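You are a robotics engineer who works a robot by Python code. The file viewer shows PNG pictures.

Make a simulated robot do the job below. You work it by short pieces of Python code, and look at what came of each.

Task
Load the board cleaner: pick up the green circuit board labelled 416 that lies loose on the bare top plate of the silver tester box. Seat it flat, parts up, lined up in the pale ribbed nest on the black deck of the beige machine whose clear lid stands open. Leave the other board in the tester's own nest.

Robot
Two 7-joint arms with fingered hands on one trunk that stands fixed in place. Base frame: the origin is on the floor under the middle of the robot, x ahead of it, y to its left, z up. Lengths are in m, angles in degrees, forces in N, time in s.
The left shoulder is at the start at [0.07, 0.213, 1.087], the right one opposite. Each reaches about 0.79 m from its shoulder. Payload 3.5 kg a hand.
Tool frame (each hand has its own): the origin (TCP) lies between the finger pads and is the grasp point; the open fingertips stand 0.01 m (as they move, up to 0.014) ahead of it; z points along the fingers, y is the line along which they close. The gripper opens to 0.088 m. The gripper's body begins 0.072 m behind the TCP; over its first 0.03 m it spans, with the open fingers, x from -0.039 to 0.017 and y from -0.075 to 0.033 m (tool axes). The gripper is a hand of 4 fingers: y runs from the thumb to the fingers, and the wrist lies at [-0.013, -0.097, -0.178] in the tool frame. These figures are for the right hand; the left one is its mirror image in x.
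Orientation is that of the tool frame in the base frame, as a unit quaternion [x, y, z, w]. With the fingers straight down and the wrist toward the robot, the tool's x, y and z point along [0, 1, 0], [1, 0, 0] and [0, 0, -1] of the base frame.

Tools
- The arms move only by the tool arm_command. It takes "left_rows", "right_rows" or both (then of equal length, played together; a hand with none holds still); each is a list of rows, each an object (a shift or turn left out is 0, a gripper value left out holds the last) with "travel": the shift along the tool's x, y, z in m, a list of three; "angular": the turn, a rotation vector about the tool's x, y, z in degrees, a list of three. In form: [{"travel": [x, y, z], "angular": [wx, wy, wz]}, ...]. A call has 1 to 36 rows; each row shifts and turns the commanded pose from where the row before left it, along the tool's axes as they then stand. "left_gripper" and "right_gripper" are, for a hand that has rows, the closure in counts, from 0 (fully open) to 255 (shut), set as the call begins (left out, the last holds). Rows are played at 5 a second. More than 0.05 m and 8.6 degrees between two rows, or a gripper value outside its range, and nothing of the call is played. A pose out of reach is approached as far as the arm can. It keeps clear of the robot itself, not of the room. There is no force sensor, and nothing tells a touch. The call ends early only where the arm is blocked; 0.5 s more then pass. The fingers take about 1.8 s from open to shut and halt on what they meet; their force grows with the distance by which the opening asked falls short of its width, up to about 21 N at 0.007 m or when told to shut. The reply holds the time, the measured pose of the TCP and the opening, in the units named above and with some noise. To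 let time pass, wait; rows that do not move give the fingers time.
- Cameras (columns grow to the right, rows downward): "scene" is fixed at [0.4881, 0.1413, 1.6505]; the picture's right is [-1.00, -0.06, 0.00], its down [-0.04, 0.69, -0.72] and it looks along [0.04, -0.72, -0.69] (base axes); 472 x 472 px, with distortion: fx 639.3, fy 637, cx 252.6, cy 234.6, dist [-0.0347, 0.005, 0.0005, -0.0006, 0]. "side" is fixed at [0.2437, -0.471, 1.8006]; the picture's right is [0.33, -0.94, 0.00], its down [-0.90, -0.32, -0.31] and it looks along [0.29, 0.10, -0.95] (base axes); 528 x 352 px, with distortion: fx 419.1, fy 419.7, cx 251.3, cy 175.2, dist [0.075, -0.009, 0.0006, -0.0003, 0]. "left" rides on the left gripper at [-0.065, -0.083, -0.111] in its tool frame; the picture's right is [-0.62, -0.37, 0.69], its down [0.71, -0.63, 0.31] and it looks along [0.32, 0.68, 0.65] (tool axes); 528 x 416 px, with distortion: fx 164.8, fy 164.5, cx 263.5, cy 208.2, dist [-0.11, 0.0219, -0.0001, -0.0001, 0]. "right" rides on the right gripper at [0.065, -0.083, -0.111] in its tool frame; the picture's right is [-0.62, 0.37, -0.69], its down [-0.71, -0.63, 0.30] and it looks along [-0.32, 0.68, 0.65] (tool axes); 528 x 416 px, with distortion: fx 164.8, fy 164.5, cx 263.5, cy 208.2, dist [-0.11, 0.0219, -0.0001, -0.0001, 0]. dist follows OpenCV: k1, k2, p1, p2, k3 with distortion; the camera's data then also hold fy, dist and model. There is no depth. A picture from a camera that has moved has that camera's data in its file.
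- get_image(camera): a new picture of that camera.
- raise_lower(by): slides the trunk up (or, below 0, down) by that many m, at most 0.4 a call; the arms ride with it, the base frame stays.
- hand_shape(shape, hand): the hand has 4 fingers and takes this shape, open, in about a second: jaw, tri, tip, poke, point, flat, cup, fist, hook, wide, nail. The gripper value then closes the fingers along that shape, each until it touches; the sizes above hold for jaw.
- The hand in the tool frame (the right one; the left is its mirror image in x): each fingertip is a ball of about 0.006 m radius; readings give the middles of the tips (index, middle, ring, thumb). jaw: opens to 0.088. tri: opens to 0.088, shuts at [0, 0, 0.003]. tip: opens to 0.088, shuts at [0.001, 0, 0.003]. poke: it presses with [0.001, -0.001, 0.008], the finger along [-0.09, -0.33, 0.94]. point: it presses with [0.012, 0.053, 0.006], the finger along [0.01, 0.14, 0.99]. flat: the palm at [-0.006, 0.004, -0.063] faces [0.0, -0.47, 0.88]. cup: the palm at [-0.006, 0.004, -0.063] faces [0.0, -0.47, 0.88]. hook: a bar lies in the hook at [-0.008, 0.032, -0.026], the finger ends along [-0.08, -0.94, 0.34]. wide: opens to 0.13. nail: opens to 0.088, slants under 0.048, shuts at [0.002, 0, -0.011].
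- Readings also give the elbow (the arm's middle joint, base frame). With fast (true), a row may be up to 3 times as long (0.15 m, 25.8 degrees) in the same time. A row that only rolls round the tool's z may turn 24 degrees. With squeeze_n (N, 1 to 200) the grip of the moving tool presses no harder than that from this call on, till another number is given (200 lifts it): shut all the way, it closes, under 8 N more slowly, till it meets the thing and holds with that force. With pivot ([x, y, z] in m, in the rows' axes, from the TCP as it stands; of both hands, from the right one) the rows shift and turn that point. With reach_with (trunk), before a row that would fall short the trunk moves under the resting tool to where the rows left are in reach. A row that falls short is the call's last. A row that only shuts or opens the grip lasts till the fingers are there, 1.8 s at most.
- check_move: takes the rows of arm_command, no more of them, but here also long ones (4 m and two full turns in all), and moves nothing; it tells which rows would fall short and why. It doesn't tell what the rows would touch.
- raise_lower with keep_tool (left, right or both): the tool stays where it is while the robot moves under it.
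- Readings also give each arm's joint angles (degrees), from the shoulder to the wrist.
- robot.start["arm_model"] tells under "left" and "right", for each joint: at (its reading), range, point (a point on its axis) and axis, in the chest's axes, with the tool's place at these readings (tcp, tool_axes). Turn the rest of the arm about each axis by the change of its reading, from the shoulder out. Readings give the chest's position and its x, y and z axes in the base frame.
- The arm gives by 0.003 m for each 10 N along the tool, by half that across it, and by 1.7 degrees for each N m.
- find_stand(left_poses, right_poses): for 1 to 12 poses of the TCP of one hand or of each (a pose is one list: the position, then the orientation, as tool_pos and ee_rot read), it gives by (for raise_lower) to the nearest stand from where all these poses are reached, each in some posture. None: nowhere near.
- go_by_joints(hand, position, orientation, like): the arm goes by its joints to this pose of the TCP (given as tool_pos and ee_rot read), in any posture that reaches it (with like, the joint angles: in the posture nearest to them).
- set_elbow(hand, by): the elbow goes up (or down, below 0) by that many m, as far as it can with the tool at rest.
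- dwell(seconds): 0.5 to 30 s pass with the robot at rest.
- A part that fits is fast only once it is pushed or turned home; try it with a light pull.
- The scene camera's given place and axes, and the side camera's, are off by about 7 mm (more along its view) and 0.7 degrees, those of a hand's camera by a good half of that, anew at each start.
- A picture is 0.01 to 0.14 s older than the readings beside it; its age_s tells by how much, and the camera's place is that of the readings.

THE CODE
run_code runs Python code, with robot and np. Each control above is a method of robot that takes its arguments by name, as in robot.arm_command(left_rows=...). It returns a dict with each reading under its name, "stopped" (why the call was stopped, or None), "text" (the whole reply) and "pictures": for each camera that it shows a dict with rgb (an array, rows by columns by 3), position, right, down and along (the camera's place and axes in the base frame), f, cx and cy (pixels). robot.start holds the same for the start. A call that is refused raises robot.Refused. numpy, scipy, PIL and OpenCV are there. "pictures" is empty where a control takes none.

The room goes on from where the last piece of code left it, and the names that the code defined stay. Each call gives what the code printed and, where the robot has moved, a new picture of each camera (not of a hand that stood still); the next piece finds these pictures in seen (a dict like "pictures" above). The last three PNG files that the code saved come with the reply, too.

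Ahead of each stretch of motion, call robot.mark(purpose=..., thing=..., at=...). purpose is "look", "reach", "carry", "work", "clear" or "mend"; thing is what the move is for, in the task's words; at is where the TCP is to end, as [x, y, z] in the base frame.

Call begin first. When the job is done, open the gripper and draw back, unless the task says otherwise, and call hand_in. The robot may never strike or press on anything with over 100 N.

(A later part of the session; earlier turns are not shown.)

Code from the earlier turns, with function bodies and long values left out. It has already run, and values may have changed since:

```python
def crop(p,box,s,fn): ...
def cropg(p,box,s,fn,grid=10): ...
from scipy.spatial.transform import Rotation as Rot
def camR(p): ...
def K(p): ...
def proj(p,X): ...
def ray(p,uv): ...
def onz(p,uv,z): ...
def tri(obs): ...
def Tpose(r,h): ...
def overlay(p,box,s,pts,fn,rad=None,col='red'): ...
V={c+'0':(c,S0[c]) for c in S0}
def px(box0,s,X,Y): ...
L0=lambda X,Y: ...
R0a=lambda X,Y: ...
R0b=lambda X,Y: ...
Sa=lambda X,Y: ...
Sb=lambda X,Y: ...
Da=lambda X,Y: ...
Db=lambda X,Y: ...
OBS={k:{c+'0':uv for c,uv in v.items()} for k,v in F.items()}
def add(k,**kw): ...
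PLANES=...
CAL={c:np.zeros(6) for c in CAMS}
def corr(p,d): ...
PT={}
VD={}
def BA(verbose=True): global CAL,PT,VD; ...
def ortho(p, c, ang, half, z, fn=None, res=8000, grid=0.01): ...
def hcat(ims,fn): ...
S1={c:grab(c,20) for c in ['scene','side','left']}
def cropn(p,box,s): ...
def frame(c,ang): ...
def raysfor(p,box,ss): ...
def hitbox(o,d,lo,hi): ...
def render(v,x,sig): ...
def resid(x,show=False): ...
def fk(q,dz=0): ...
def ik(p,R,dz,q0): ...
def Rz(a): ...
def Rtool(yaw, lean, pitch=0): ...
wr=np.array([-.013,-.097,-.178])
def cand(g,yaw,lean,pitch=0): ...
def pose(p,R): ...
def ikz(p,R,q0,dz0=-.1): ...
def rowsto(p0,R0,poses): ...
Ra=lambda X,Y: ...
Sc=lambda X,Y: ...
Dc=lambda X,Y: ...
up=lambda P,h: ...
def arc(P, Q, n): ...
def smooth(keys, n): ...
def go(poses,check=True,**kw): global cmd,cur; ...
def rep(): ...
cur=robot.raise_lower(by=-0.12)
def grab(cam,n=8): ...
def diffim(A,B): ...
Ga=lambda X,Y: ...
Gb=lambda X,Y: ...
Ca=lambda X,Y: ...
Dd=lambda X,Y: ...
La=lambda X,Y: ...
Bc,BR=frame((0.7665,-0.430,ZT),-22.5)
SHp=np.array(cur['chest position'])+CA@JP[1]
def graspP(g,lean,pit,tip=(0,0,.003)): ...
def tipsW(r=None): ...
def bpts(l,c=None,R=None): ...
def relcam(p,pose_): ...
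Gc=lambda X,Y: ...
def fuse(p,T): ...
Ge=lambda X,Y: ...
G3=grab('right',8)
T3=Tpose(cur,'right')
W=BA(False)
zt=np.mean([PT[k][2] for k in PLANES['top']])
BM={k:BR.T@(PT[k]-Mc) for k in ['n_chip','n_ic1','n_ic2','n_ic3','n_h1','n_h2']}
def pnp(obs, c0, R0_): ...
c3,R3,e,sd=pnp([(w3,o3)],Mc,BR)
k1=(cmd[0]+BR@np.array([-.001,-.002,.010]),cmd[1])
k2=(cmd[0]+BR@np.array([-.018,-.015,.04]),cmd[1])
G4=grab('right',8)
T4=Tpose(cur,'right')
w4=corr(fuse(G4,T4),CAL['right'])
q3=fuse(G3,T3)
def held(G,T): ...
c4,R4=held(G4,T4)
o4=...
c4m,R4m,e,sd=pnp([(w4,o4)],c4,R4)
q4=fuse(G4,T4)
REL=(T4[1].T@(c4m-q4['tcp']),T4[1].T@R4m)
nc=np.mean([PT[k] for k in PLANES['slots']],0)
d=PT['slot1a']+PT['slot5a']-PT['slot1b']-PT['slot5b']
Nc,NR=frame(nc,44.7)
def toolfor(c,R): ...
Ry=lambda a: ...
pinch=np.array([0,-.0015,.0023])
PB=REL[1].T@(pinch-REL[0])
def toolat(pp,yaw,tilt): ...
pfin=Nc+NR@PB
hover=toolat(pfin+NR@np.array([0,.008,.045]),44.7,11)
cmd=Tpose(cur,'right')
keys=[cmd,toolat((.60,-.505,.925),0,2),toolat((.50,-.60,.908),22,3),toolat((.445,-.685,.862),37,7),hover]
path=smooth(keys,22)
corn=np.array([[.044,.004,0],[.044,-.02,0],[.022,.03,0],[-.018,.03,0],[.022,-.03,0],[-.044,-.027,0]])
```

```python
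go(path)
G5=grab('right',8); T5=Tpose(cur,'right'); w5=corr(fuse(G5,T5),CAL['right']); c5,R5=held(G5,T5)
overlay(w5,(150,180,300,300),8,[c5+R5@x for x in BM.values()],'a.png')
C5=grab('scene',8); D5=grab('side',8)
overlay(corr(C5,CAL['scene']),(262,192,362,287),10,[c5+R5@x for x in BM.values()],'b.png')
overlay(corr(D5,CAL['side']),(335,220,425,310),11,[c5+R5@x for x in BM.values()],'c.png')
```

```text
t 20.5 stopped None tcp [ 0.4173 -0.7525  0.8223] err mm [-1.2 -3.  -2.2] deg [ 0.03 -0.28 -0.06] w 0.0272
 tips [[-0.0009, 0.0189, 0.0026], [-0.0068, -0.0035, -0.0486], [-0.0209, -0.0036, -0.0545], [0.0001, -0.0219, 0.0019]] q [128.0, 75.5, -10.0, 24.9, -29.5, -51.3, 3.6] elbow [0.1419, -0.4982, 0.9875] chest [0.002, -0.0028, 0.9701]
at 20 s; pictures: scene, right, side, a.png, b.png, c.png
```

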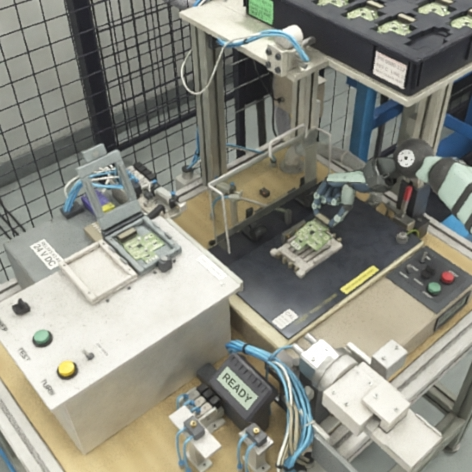

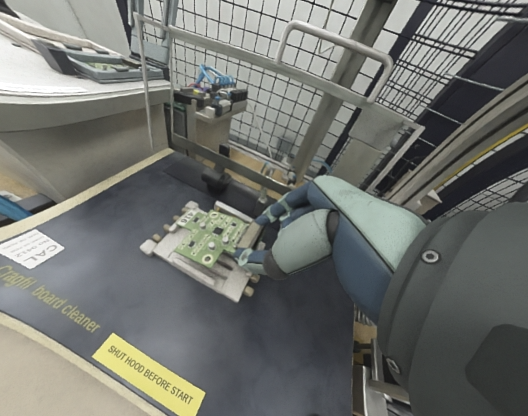

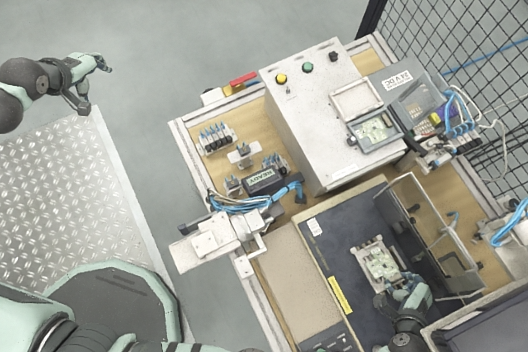

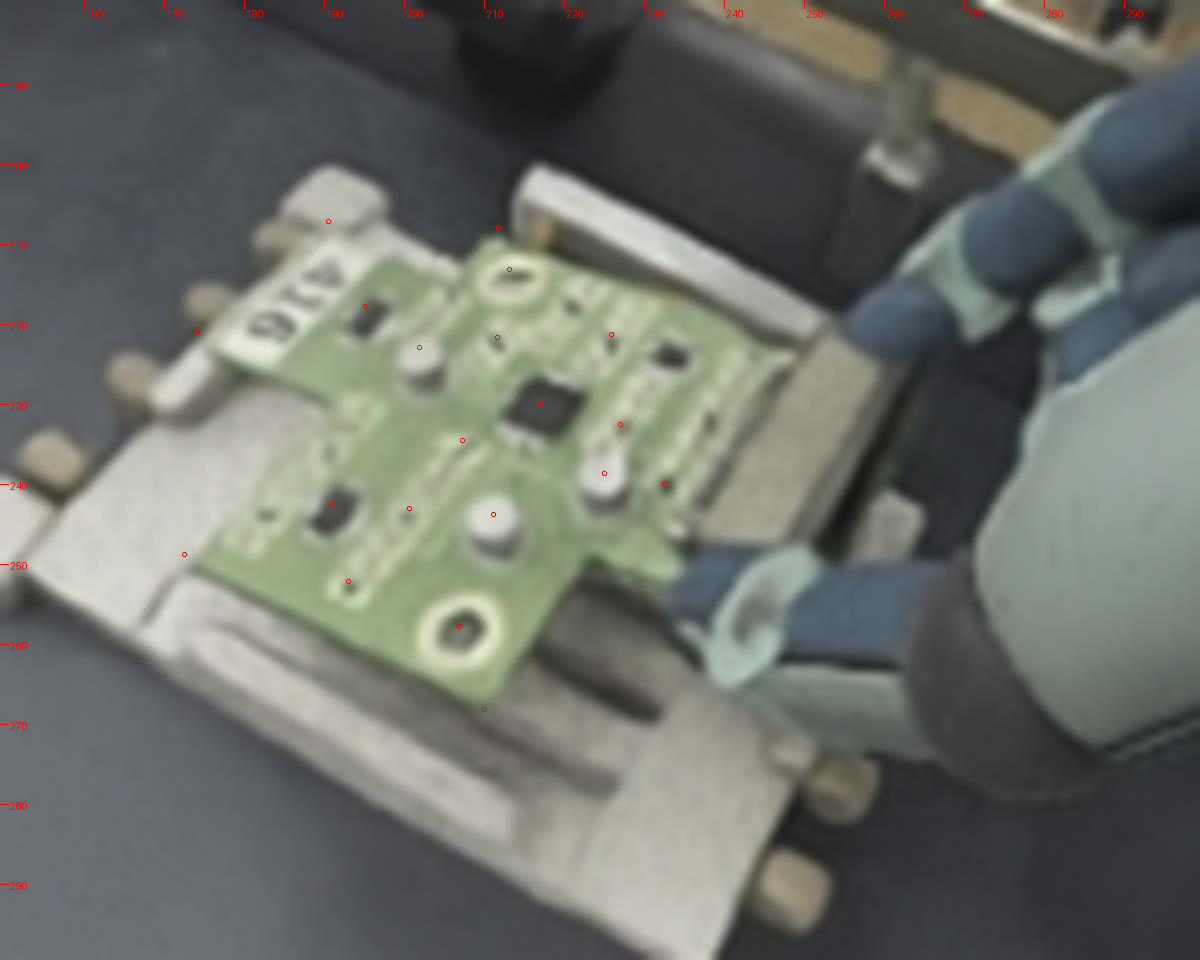

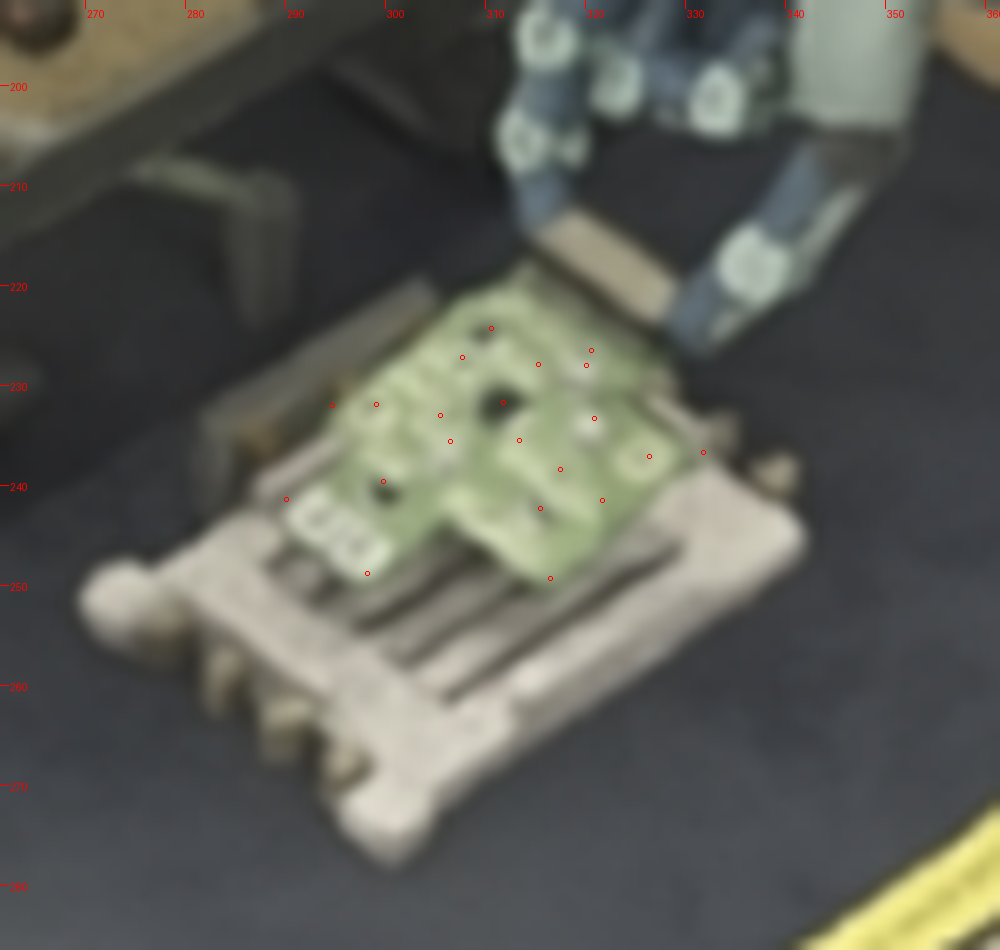

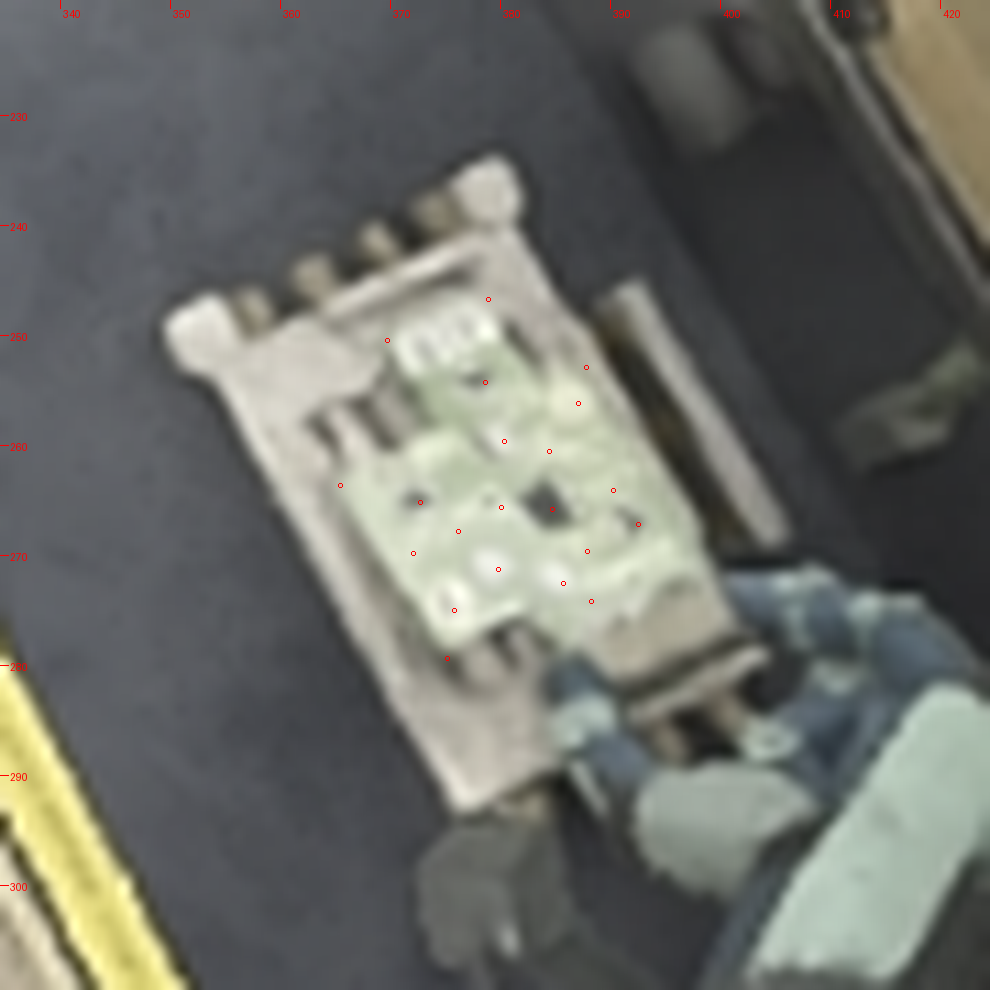

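```python
cropg(G5,(130,190,270,310),9,'a.png')
cropg(G5,(0,140,220,416),5,'b.png')
ortho(w5,Nc,44.7,.075,Nc[2],'c.png',res=7000)
```

```text
at 20 s; pictures: a.png, b.png, c.png
```

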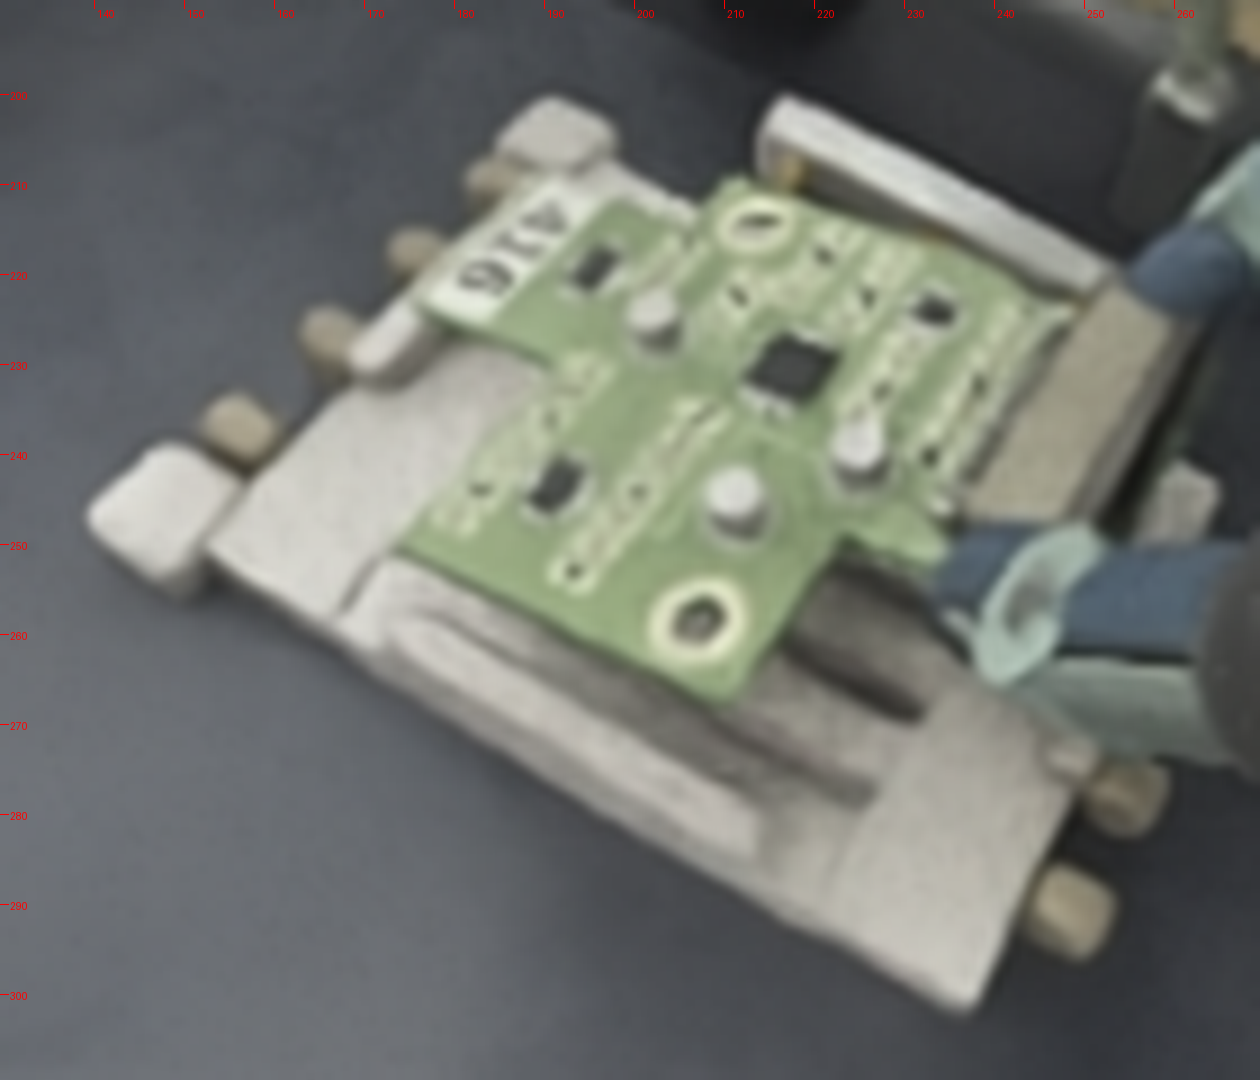

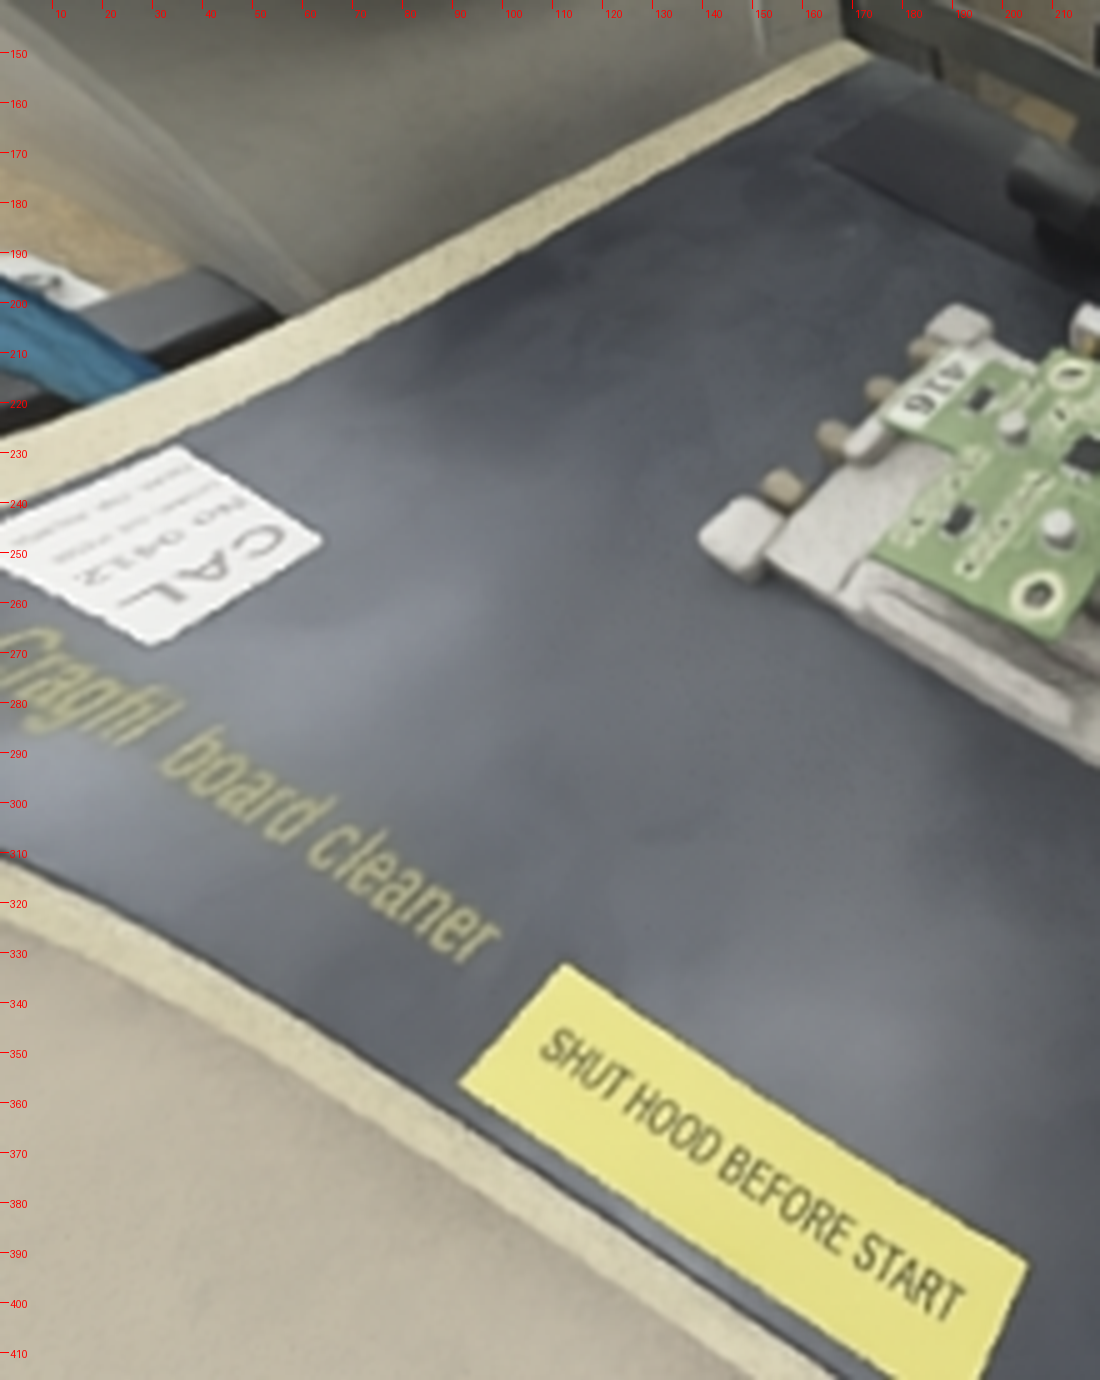

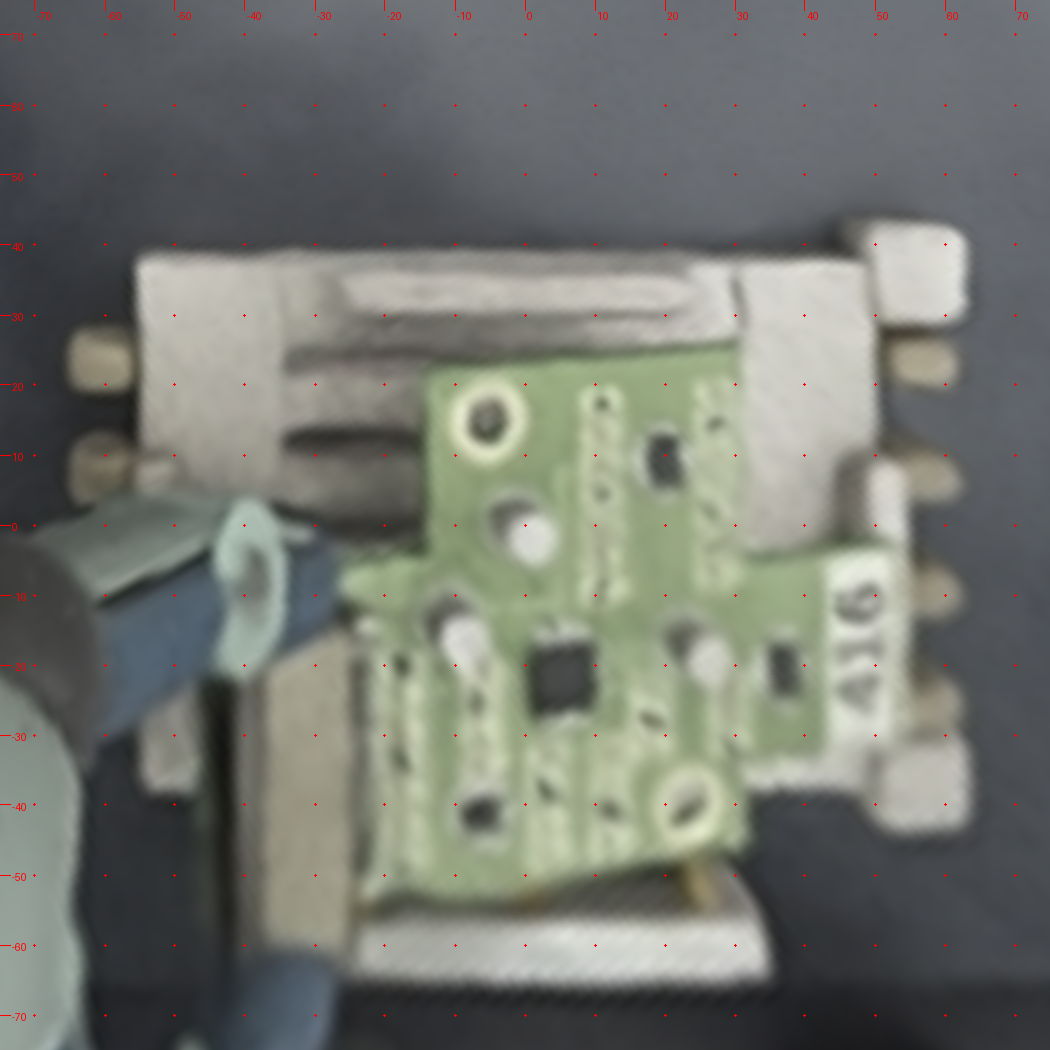

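```python
Ha=lambda X,Y:px((130,190),9,X,Y); Hb=lambda X,Y:px((0,140),5,X,Y)
V['right5']=('right',fuse(G5,T5))
add('y1',right5=Hb(565,960)); add('y2',right5=Hb(456,1084)); add('y4',right5=Hb(1031,1264))
add('cal1',right5=Hb(178,443)); add('cal4',right5=Hb(327,541)); add('cal3',right5=Hb(151,649)); add('lidtip2',right5=Hb(762,53))
add('slot1b',right5=Ha(874,799))
Sn=lambda X,Y:px((262,212),11,X,Y); Dn=lambda X,Y:px((335,220),11,X,Y)
add('slot2b',right5=Ha(924,716),scene0=Sn(700,343),side0=Dn(516,668))
add('nc1',right5=Ha(968,1012),side0=Dn(460,818),scene0=Sn(892,365))
add('blkA',right5=Ha(160,503),side0=Dn(200,334),scene0=Sn(425,675))
add('blkB',right5=Ha(555,132),side0=Dn(487,192),scene0=Sn(133,428))
PLANES['slots']=['slot1a','slot1b','slot5a','slot5b','slot2b']
W=BA(False)
for k in OBS:
    if 'right5' in OBS[k]: print(k,((PT[k]-Nc)@NR*1000).round(1),{v:tuple((proj(W[v],PT[k])[0]-uv).round(1).tolist()) for v,uv in OBS[k].items()})
print(VD['right5'][:3]*1000,np.degrees(VD['right5'][3:]))
nc=np.mean([PT[k] for k in ['slot1a','slot1b','slot5a','slot5b']],0); print(nc,(nc-Nc)@NR*1000)
o5={k:Ha(*xy) for k,xy in dict(n_chip=(791,369),n_ic1=(555,486),n_ic2=(594,269),n_ic3=(934,310),n_h1=(699,620),n_h2=(755,222),c2=(728,708),c3=(412,302),c4=(735,173),cap1=(735,490),cap2=(858,440),cap3=(654,310),d1=(574,571),d2=(638,491),d3=(702,416),d4=(882,390),d5=(738,297),d6=(931,457),d7=(868,298)).items()}
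oc={k:px((262,192),10,*xy) for k,xy in dict(n_chip=(500,403),n_ic1=(541,512),n_ic2=(384,492),n_ic3=(484,335),n_h1=(643,460),cap1=(591,425)).items()}
od={k:Dn(*xy) for k,xy in dict(n_chip=(547,504),n_ic1=(415,499),n_ic2=(477,380),n_ic3=(633,520),cap1=(490,563),cap2=(553,577)).items()}
for obs in ([(W['right5'],o5)],[(W['scene0'],oc),(W['side0'],od)],[(W['right5'],o5),(W['scene0'],oc),(W['side0'],od)]):
    c5m,R5m,e,sd=pnp(obs,c5,R5); print((c5m-nc)@NR*1000,Rot.from_matrix(R5m).as_euler('ZYX',degrees=True),e,sd)
hcat([ortho(dict(W[v],rgb=im),nc,44.7,.065,nc[2],res=4800) for v,im in (('right5',G5['rgb']),('scene0',S1['scene']['rgb']),('side0',S1['side']['rgb']))],'a.png')
```

```text
slot1b [-33.6  22.7  -1.7] {'scene0': (-0.1, -0.3), 'side0': (0.2, 0.3), 'right5': (-0.2, 0.0)}
cal1 [170.   79.5  -9.1] {'scene0': (-0.5, -0.3), 'side0': (0.0, 0.0), 'right0': (-0.1, -0.0), 'right5': (-0.0, 0.3)}
cal3 [127.  104.   -9.2] {'scene0': (0.5, 0.3), 'side0': (0.1, -0.1), 'right0': (0.0, 0.0), 'right5': (-0.0, -0.2)}
cal4 [127.   79.6  -9.1] {'scene0': (-0.1, 0.1), 'side0': (0.3, 0.1), 'right0': (-0.1, -0.2), 'right5': (-0.0, 0.1)}
y1 [ 26.3 107.1  -9.2] {'scene0': (-0.1, -0.1), 'side0': (-0.4, -0.2), 'right0': (0.6, 0.0), 'right5': (0.0, 0.1)}
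y2 [ 26.2 123.5  -9.2] {'scene0': (0.5, -0.0), 'side0': (-0.2, 0.1), 'right0': (0.1, 0.0), 'right5': (-0.0, -0.2)}
y4 [-64.5 106.8  -9. ] {'scene0': (-0.6, 0.0), 'side0': (-0.3, 0.1), 'right0': (-0.3, 0.4), 'right5': (0.1, -0.0)}
lidtip2 [145.7 -62.6  33.5] {'scene0': (0.1, 0.1), 'side0': (-0.2, -0.0), 'right5': (0.2, -0.2)}
slot2b [-33.8  11.   -1.7] {'right5': (-0.1, -0.0), 'scene0': (-0.0, -0.0), 'side0': (0.1, 0.2)}
nc1 [-54.5  38.2  -0.6] {'right5': (-0.0, -0.1), 'side0': (0.0, -0.0), 'scene0': (0.1, 0.1)}
blkA [57.8 35.8 -1.5] {'right5': (-0.0, 0.2), 'side0': (-0.0, -0.3), 'scene0': (-0.1, -0.3)}
blkB [ 57.3 -36.8   0.7] {'right5': (0.0, -0.1), 'side0': (0.1, -0.2), 'scene0': (0.2, 0.2)}
[-0.2025  0.014   0.138 ] [ 0.0161 -0.0204 -0.0055]
[ 0.4429 -0.7226  0.7686] [-1.2708 -0.9782 -1.6003]
[-3.1899  6.7903 35.9455] [44.9467 13.1545  0.316 ] 0.29463708585565473 [0.4538 0.125  0.7518 0.5454 0.5024 0.2057]
[-2.8968  6.7235 36.1432] [45.192  13.0049  0.172 ] 0.2027204725024432 [0.2186 0.3816 0.5701 1.638  1.4729 0.851 ]
[-3.111   6.677  35.7618] [44.9658 13.1151  0.2594] 0.26744596396514947 [0.1596 0.0848 0.2724 0.5044 0.3645 0.1956]
at 20 s; pictures: a.png
```

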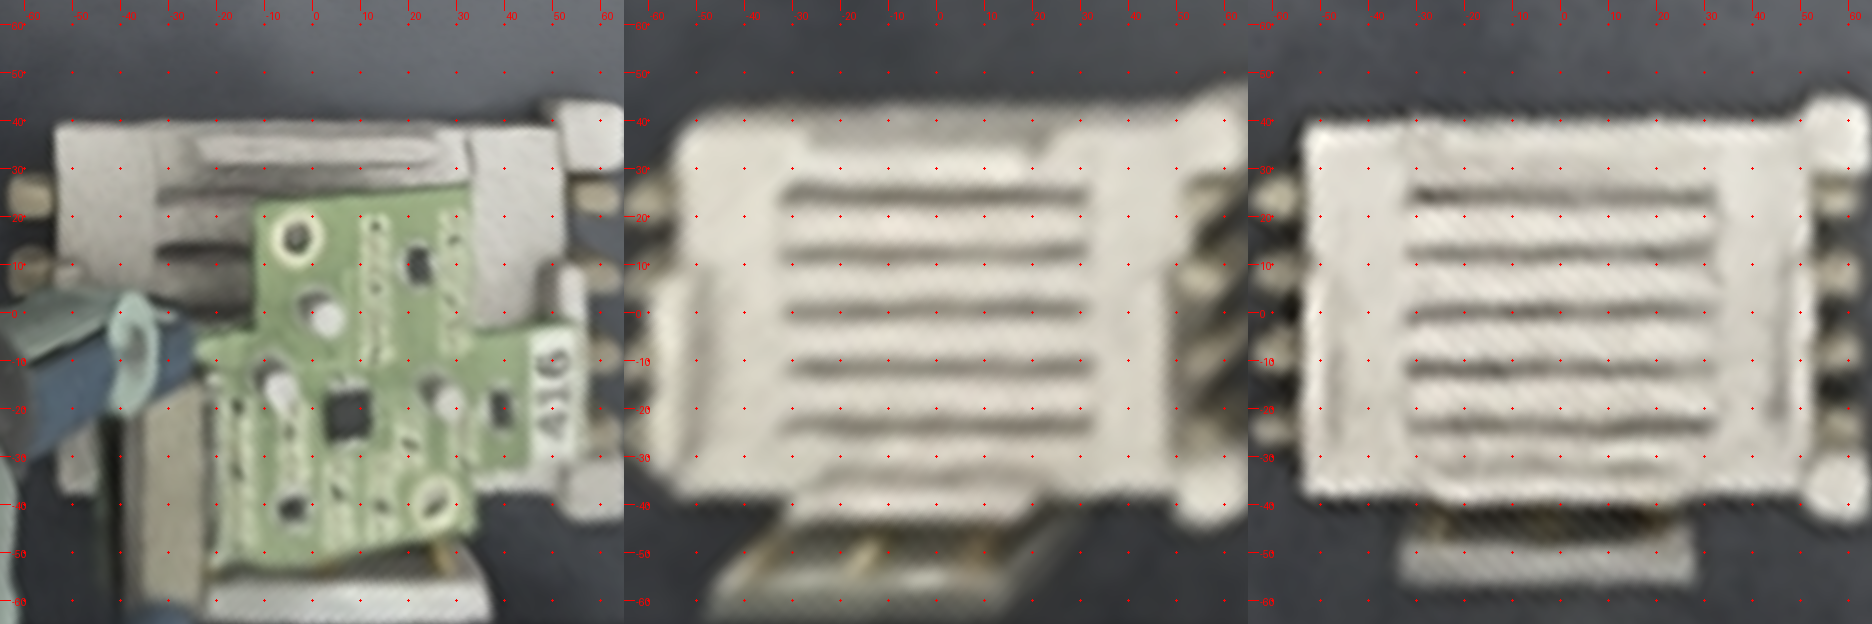

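```python
Nc,NR=frame(nc+NR@np.array([-.0004,.0003,.0009]),44.7)
pp=c5m+R5m@PB; pfin=Nc+NR@PB; dl=pfin-pp; print(dl@NR*1000)
pc=cmd[0]+cmd[1]@pinch; Rc=cmd[1]
def at(h,tilt,yaw=-.25):
    R=NR@Rz(yaw)@Ry(tilt)@NR.T@Rc; return pc+dl+[0,0,h]-R@pinch,R
robot.mark(purpose='carry',thing='green circuit board 416',at=at(0,3)[0].round(3).tolist())
go(smooth([cmd,at(.028,2),at(.007,3)],11))
G6=grab('right',8); T6=Tpose(cur,'right'); w6=corr(fuse(G6,T6),CAL['right'])
C6=grab('scene',8); D6=grab('side',8)
fin=[Nc+NR@x for x in BM.values()]
overlay(w6,(150,170,300,290),8,fin,'a.png')
overlay(dict(W['scene0'],rgb=C6['rgb']),(262,202,362,287),10,fin,'b.png')
overlay(dict(W['side0'],rgb=D6['rgb']),(335,220,425,310),11,fin,'c.png')
```

```text
[  0.0616  -6.1876 -42.8668]
t 23.2 stopped None tcp [ 0.4232 -0.7551  0.7874] err mm [ 0.2 -1.3 -1.3] deg [ 0.04 -0.22  0.26] w 0.0272
 tips [[-0.0009, 0.0189, 0.0026], [-0.0068, -0.0035, -0.0486], [-0.0209, -0.0036, -0.0545], [0.0001, -0.0219, 0.0019]] q [119.0, 75.7, 1.6, 26.6, -19.9, -49.0, -7.2] elbow [0.1494, -0.4988, 0.9777] chest [0.0021, -0.0027, 0.9701]
at 23 s; pictures: scene, right, side, a.png, b.png, c.png
```

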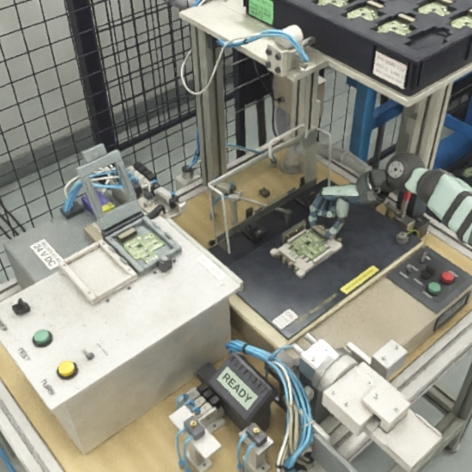

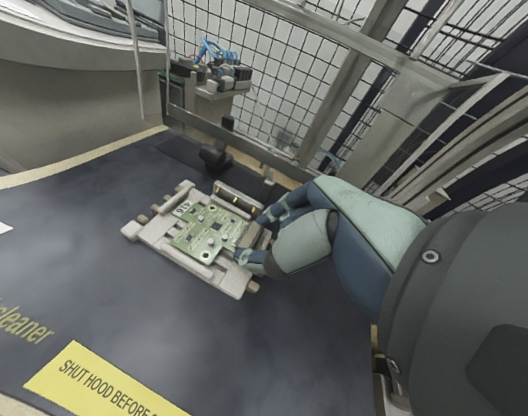

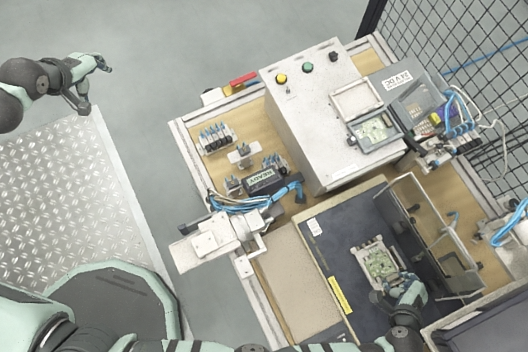

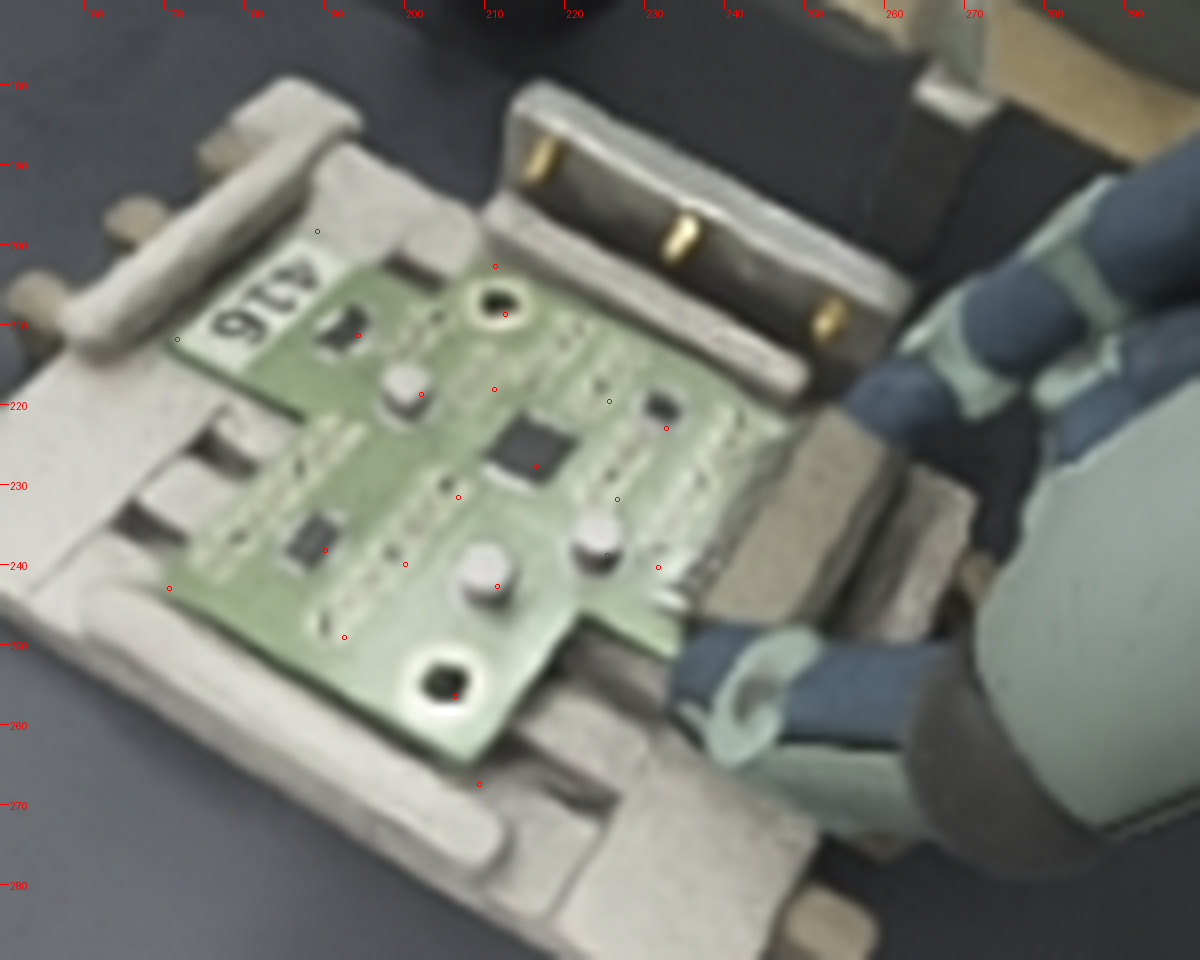

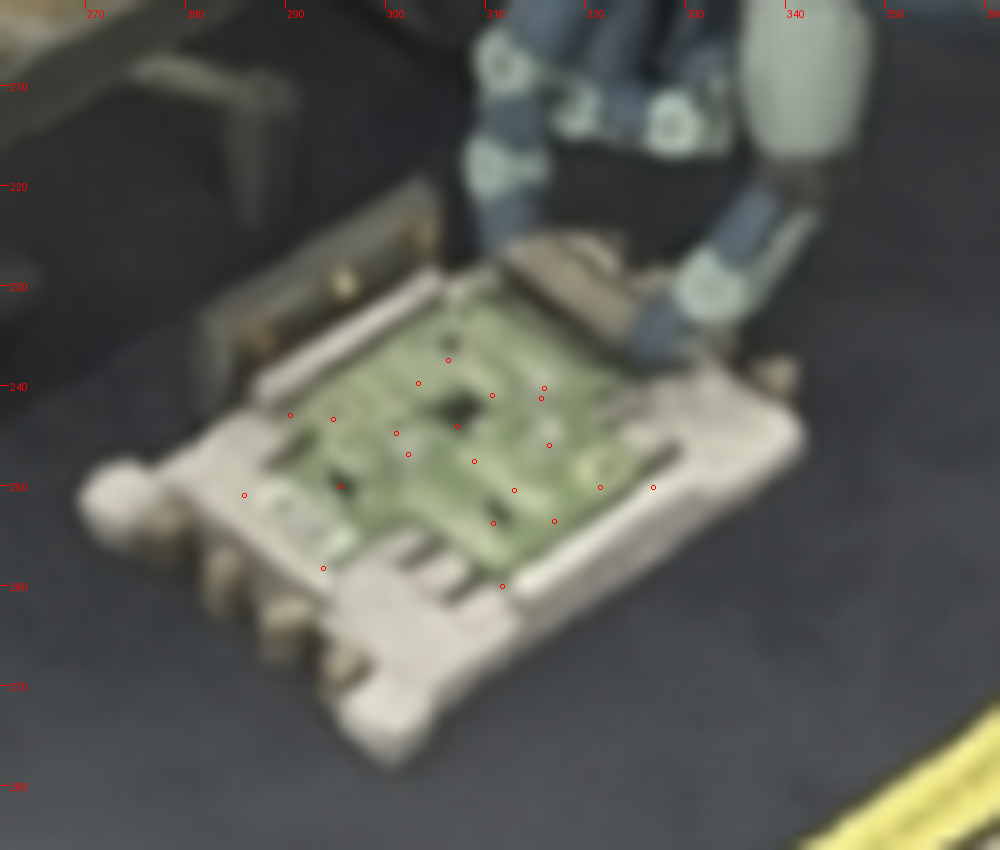

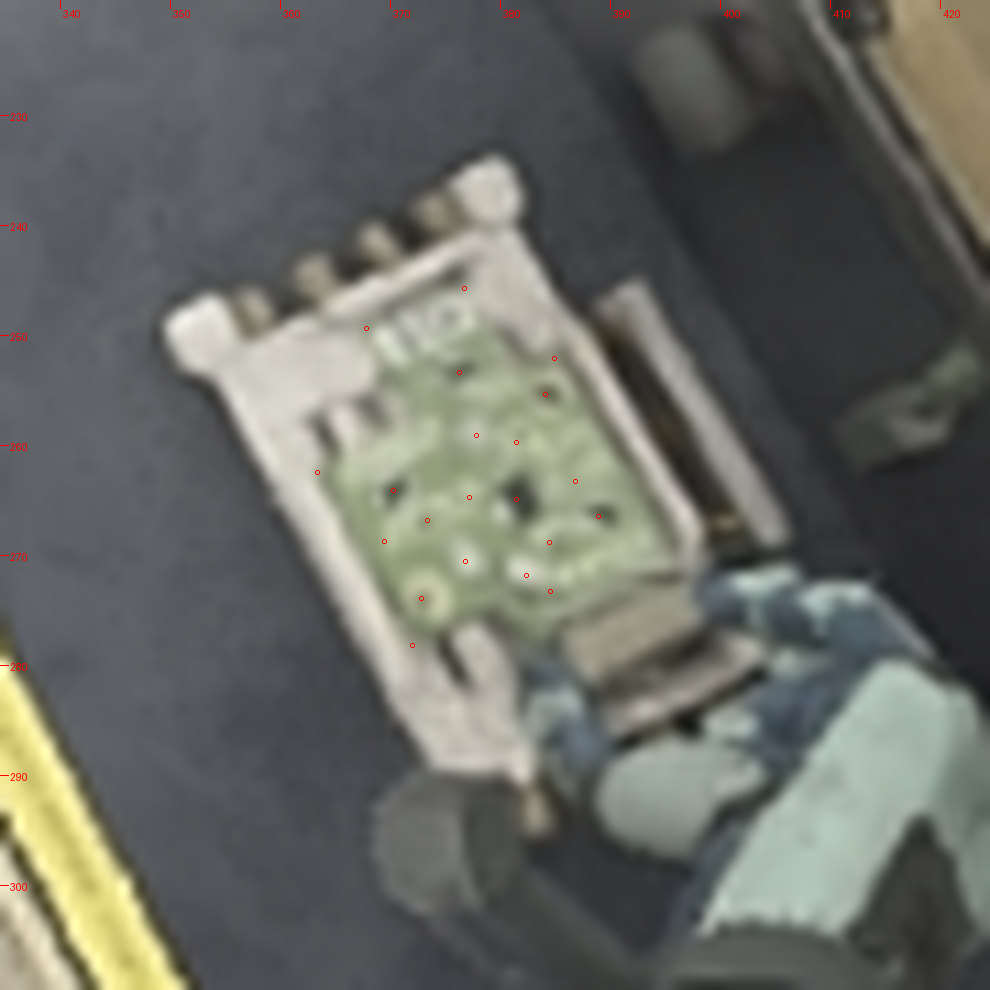

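```python
Gf=lambda X,Y:px((150,170),8,X,Y); Sf=lambda X,Y:px((262,202),10,X,Y)
o6={k:Gf(*xy) for k,xy in dict(n_chip=(531,449),n_ic1=(313,542),n_ic2=(343,331),n_ic3=(662,408),n_h1=(444,682),n_h2=(498,303),c2=(471,764),c3=(165,346),cap1=(486,568),cap2=(596,531),cap3=(405,385),d1=(326,625),d2=(392,554),d3=(446,485),d4=(612,475),d7=(602,385)).items()}
oc={k:Sf(*xy) for k,xy in dict(n_chip=(461,409),n_ic1=(498,512),n_ic2=(342,485),n_ic3=(449,343),n_h1=(601,466),cap1=(548,431)).items()}
od={k:Dn(*xy) for k,xy in dict(n_chip=(518,497),n_ic1=(394,491),n_ic2=(459,370),n_ic3=(602,514),cap1=(465,557),cap2=(524,571),n_h2=(547,394)).items()}
for obs in ([(w6,o6)],[(W['scene0'],oc),(W['side0'],od)],[(w6,o6),(W['scene0'],oc),(W['side0'],od)]):
    c6,R6,e,sd=pnp(obs,Nc,NR); print((c6-Nc)@NR*1000,Rot.from_matrix(R6).as_euler('ZYX',degrees=True),e,'pinch off',(c6+R6@PB-pfin)@NR*1000,'far end',(c6+R6@np.array([.044,-.008,0])-Nc)@NR*1000)
```

```text
[0.6472 1.3652 4.541 ] [44.9781  6.0493  0.3048] 0.23396869855926342 pinch off [1.6651 1.1548 8.2763] far end [44.436  -6.4222 -0.1382]
[0.3343 0.9166 4.9393] [44.3529  6.8553  0.8653] 0.18272505205329054 pinch off [1.3969 1.0201 9.0781] far end [43.9561 -7.3469 -0.4326]
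[0.5355 1.4494 4.8739] [44.9061  6.2313  0.3611] 0.252533518069839 pinch off [1.5757 1.2763 8.7121] far end [44.2985 -6.393   0.0479]
at 23 s; pictures: none, as the robot has not moved
```

```python
dd=NR@np.array([-.0012,-.0011,-.0088])
go(smooth([cmd,(cmd[0]+dd,cmd[1])],5))
G7=grab('right',8); T7=Tpose(cur,'right'); w7=corr(fuse(G7,T7),CAL['right'])
C7=grab('scene',8); D7=grab('side',8)
overlay(w7,(150,170,300,290),8,fin,'a.png')
overlay(dict(W['scene0'],rgb=C7['rgb']),(262,202,362,287),10,fin,'b.png')
overlay(dict(W['side0'],rgb=D7['rgb']),(335,220,425,310),11,fin,'c.png')
```

```text
t 24.4 stopped None tcp [ 0.4226 -0.759   0.7789] err mm [-0.3 -3.6 -1. ] deg [ 0.04 -0.22  0.26] w 0.0272
 tips [[-0.0009, 0.0189, 0.0026], [-0.0068, -0.0035, -0.0486], [-0.0209, -0.0036, -0.0545], [0.0002, -0.0219, 0.0025]] q [112.4, 76.3, 11.6, 25.1, -15.1, -50.0, -12.4] elbow [0.1521, -0.5008, 0.9673] chest [0.0019, -0.0023, 0.9702]
at 24 s; pictures: scene, right, side, a.png, b.png, c.png
```

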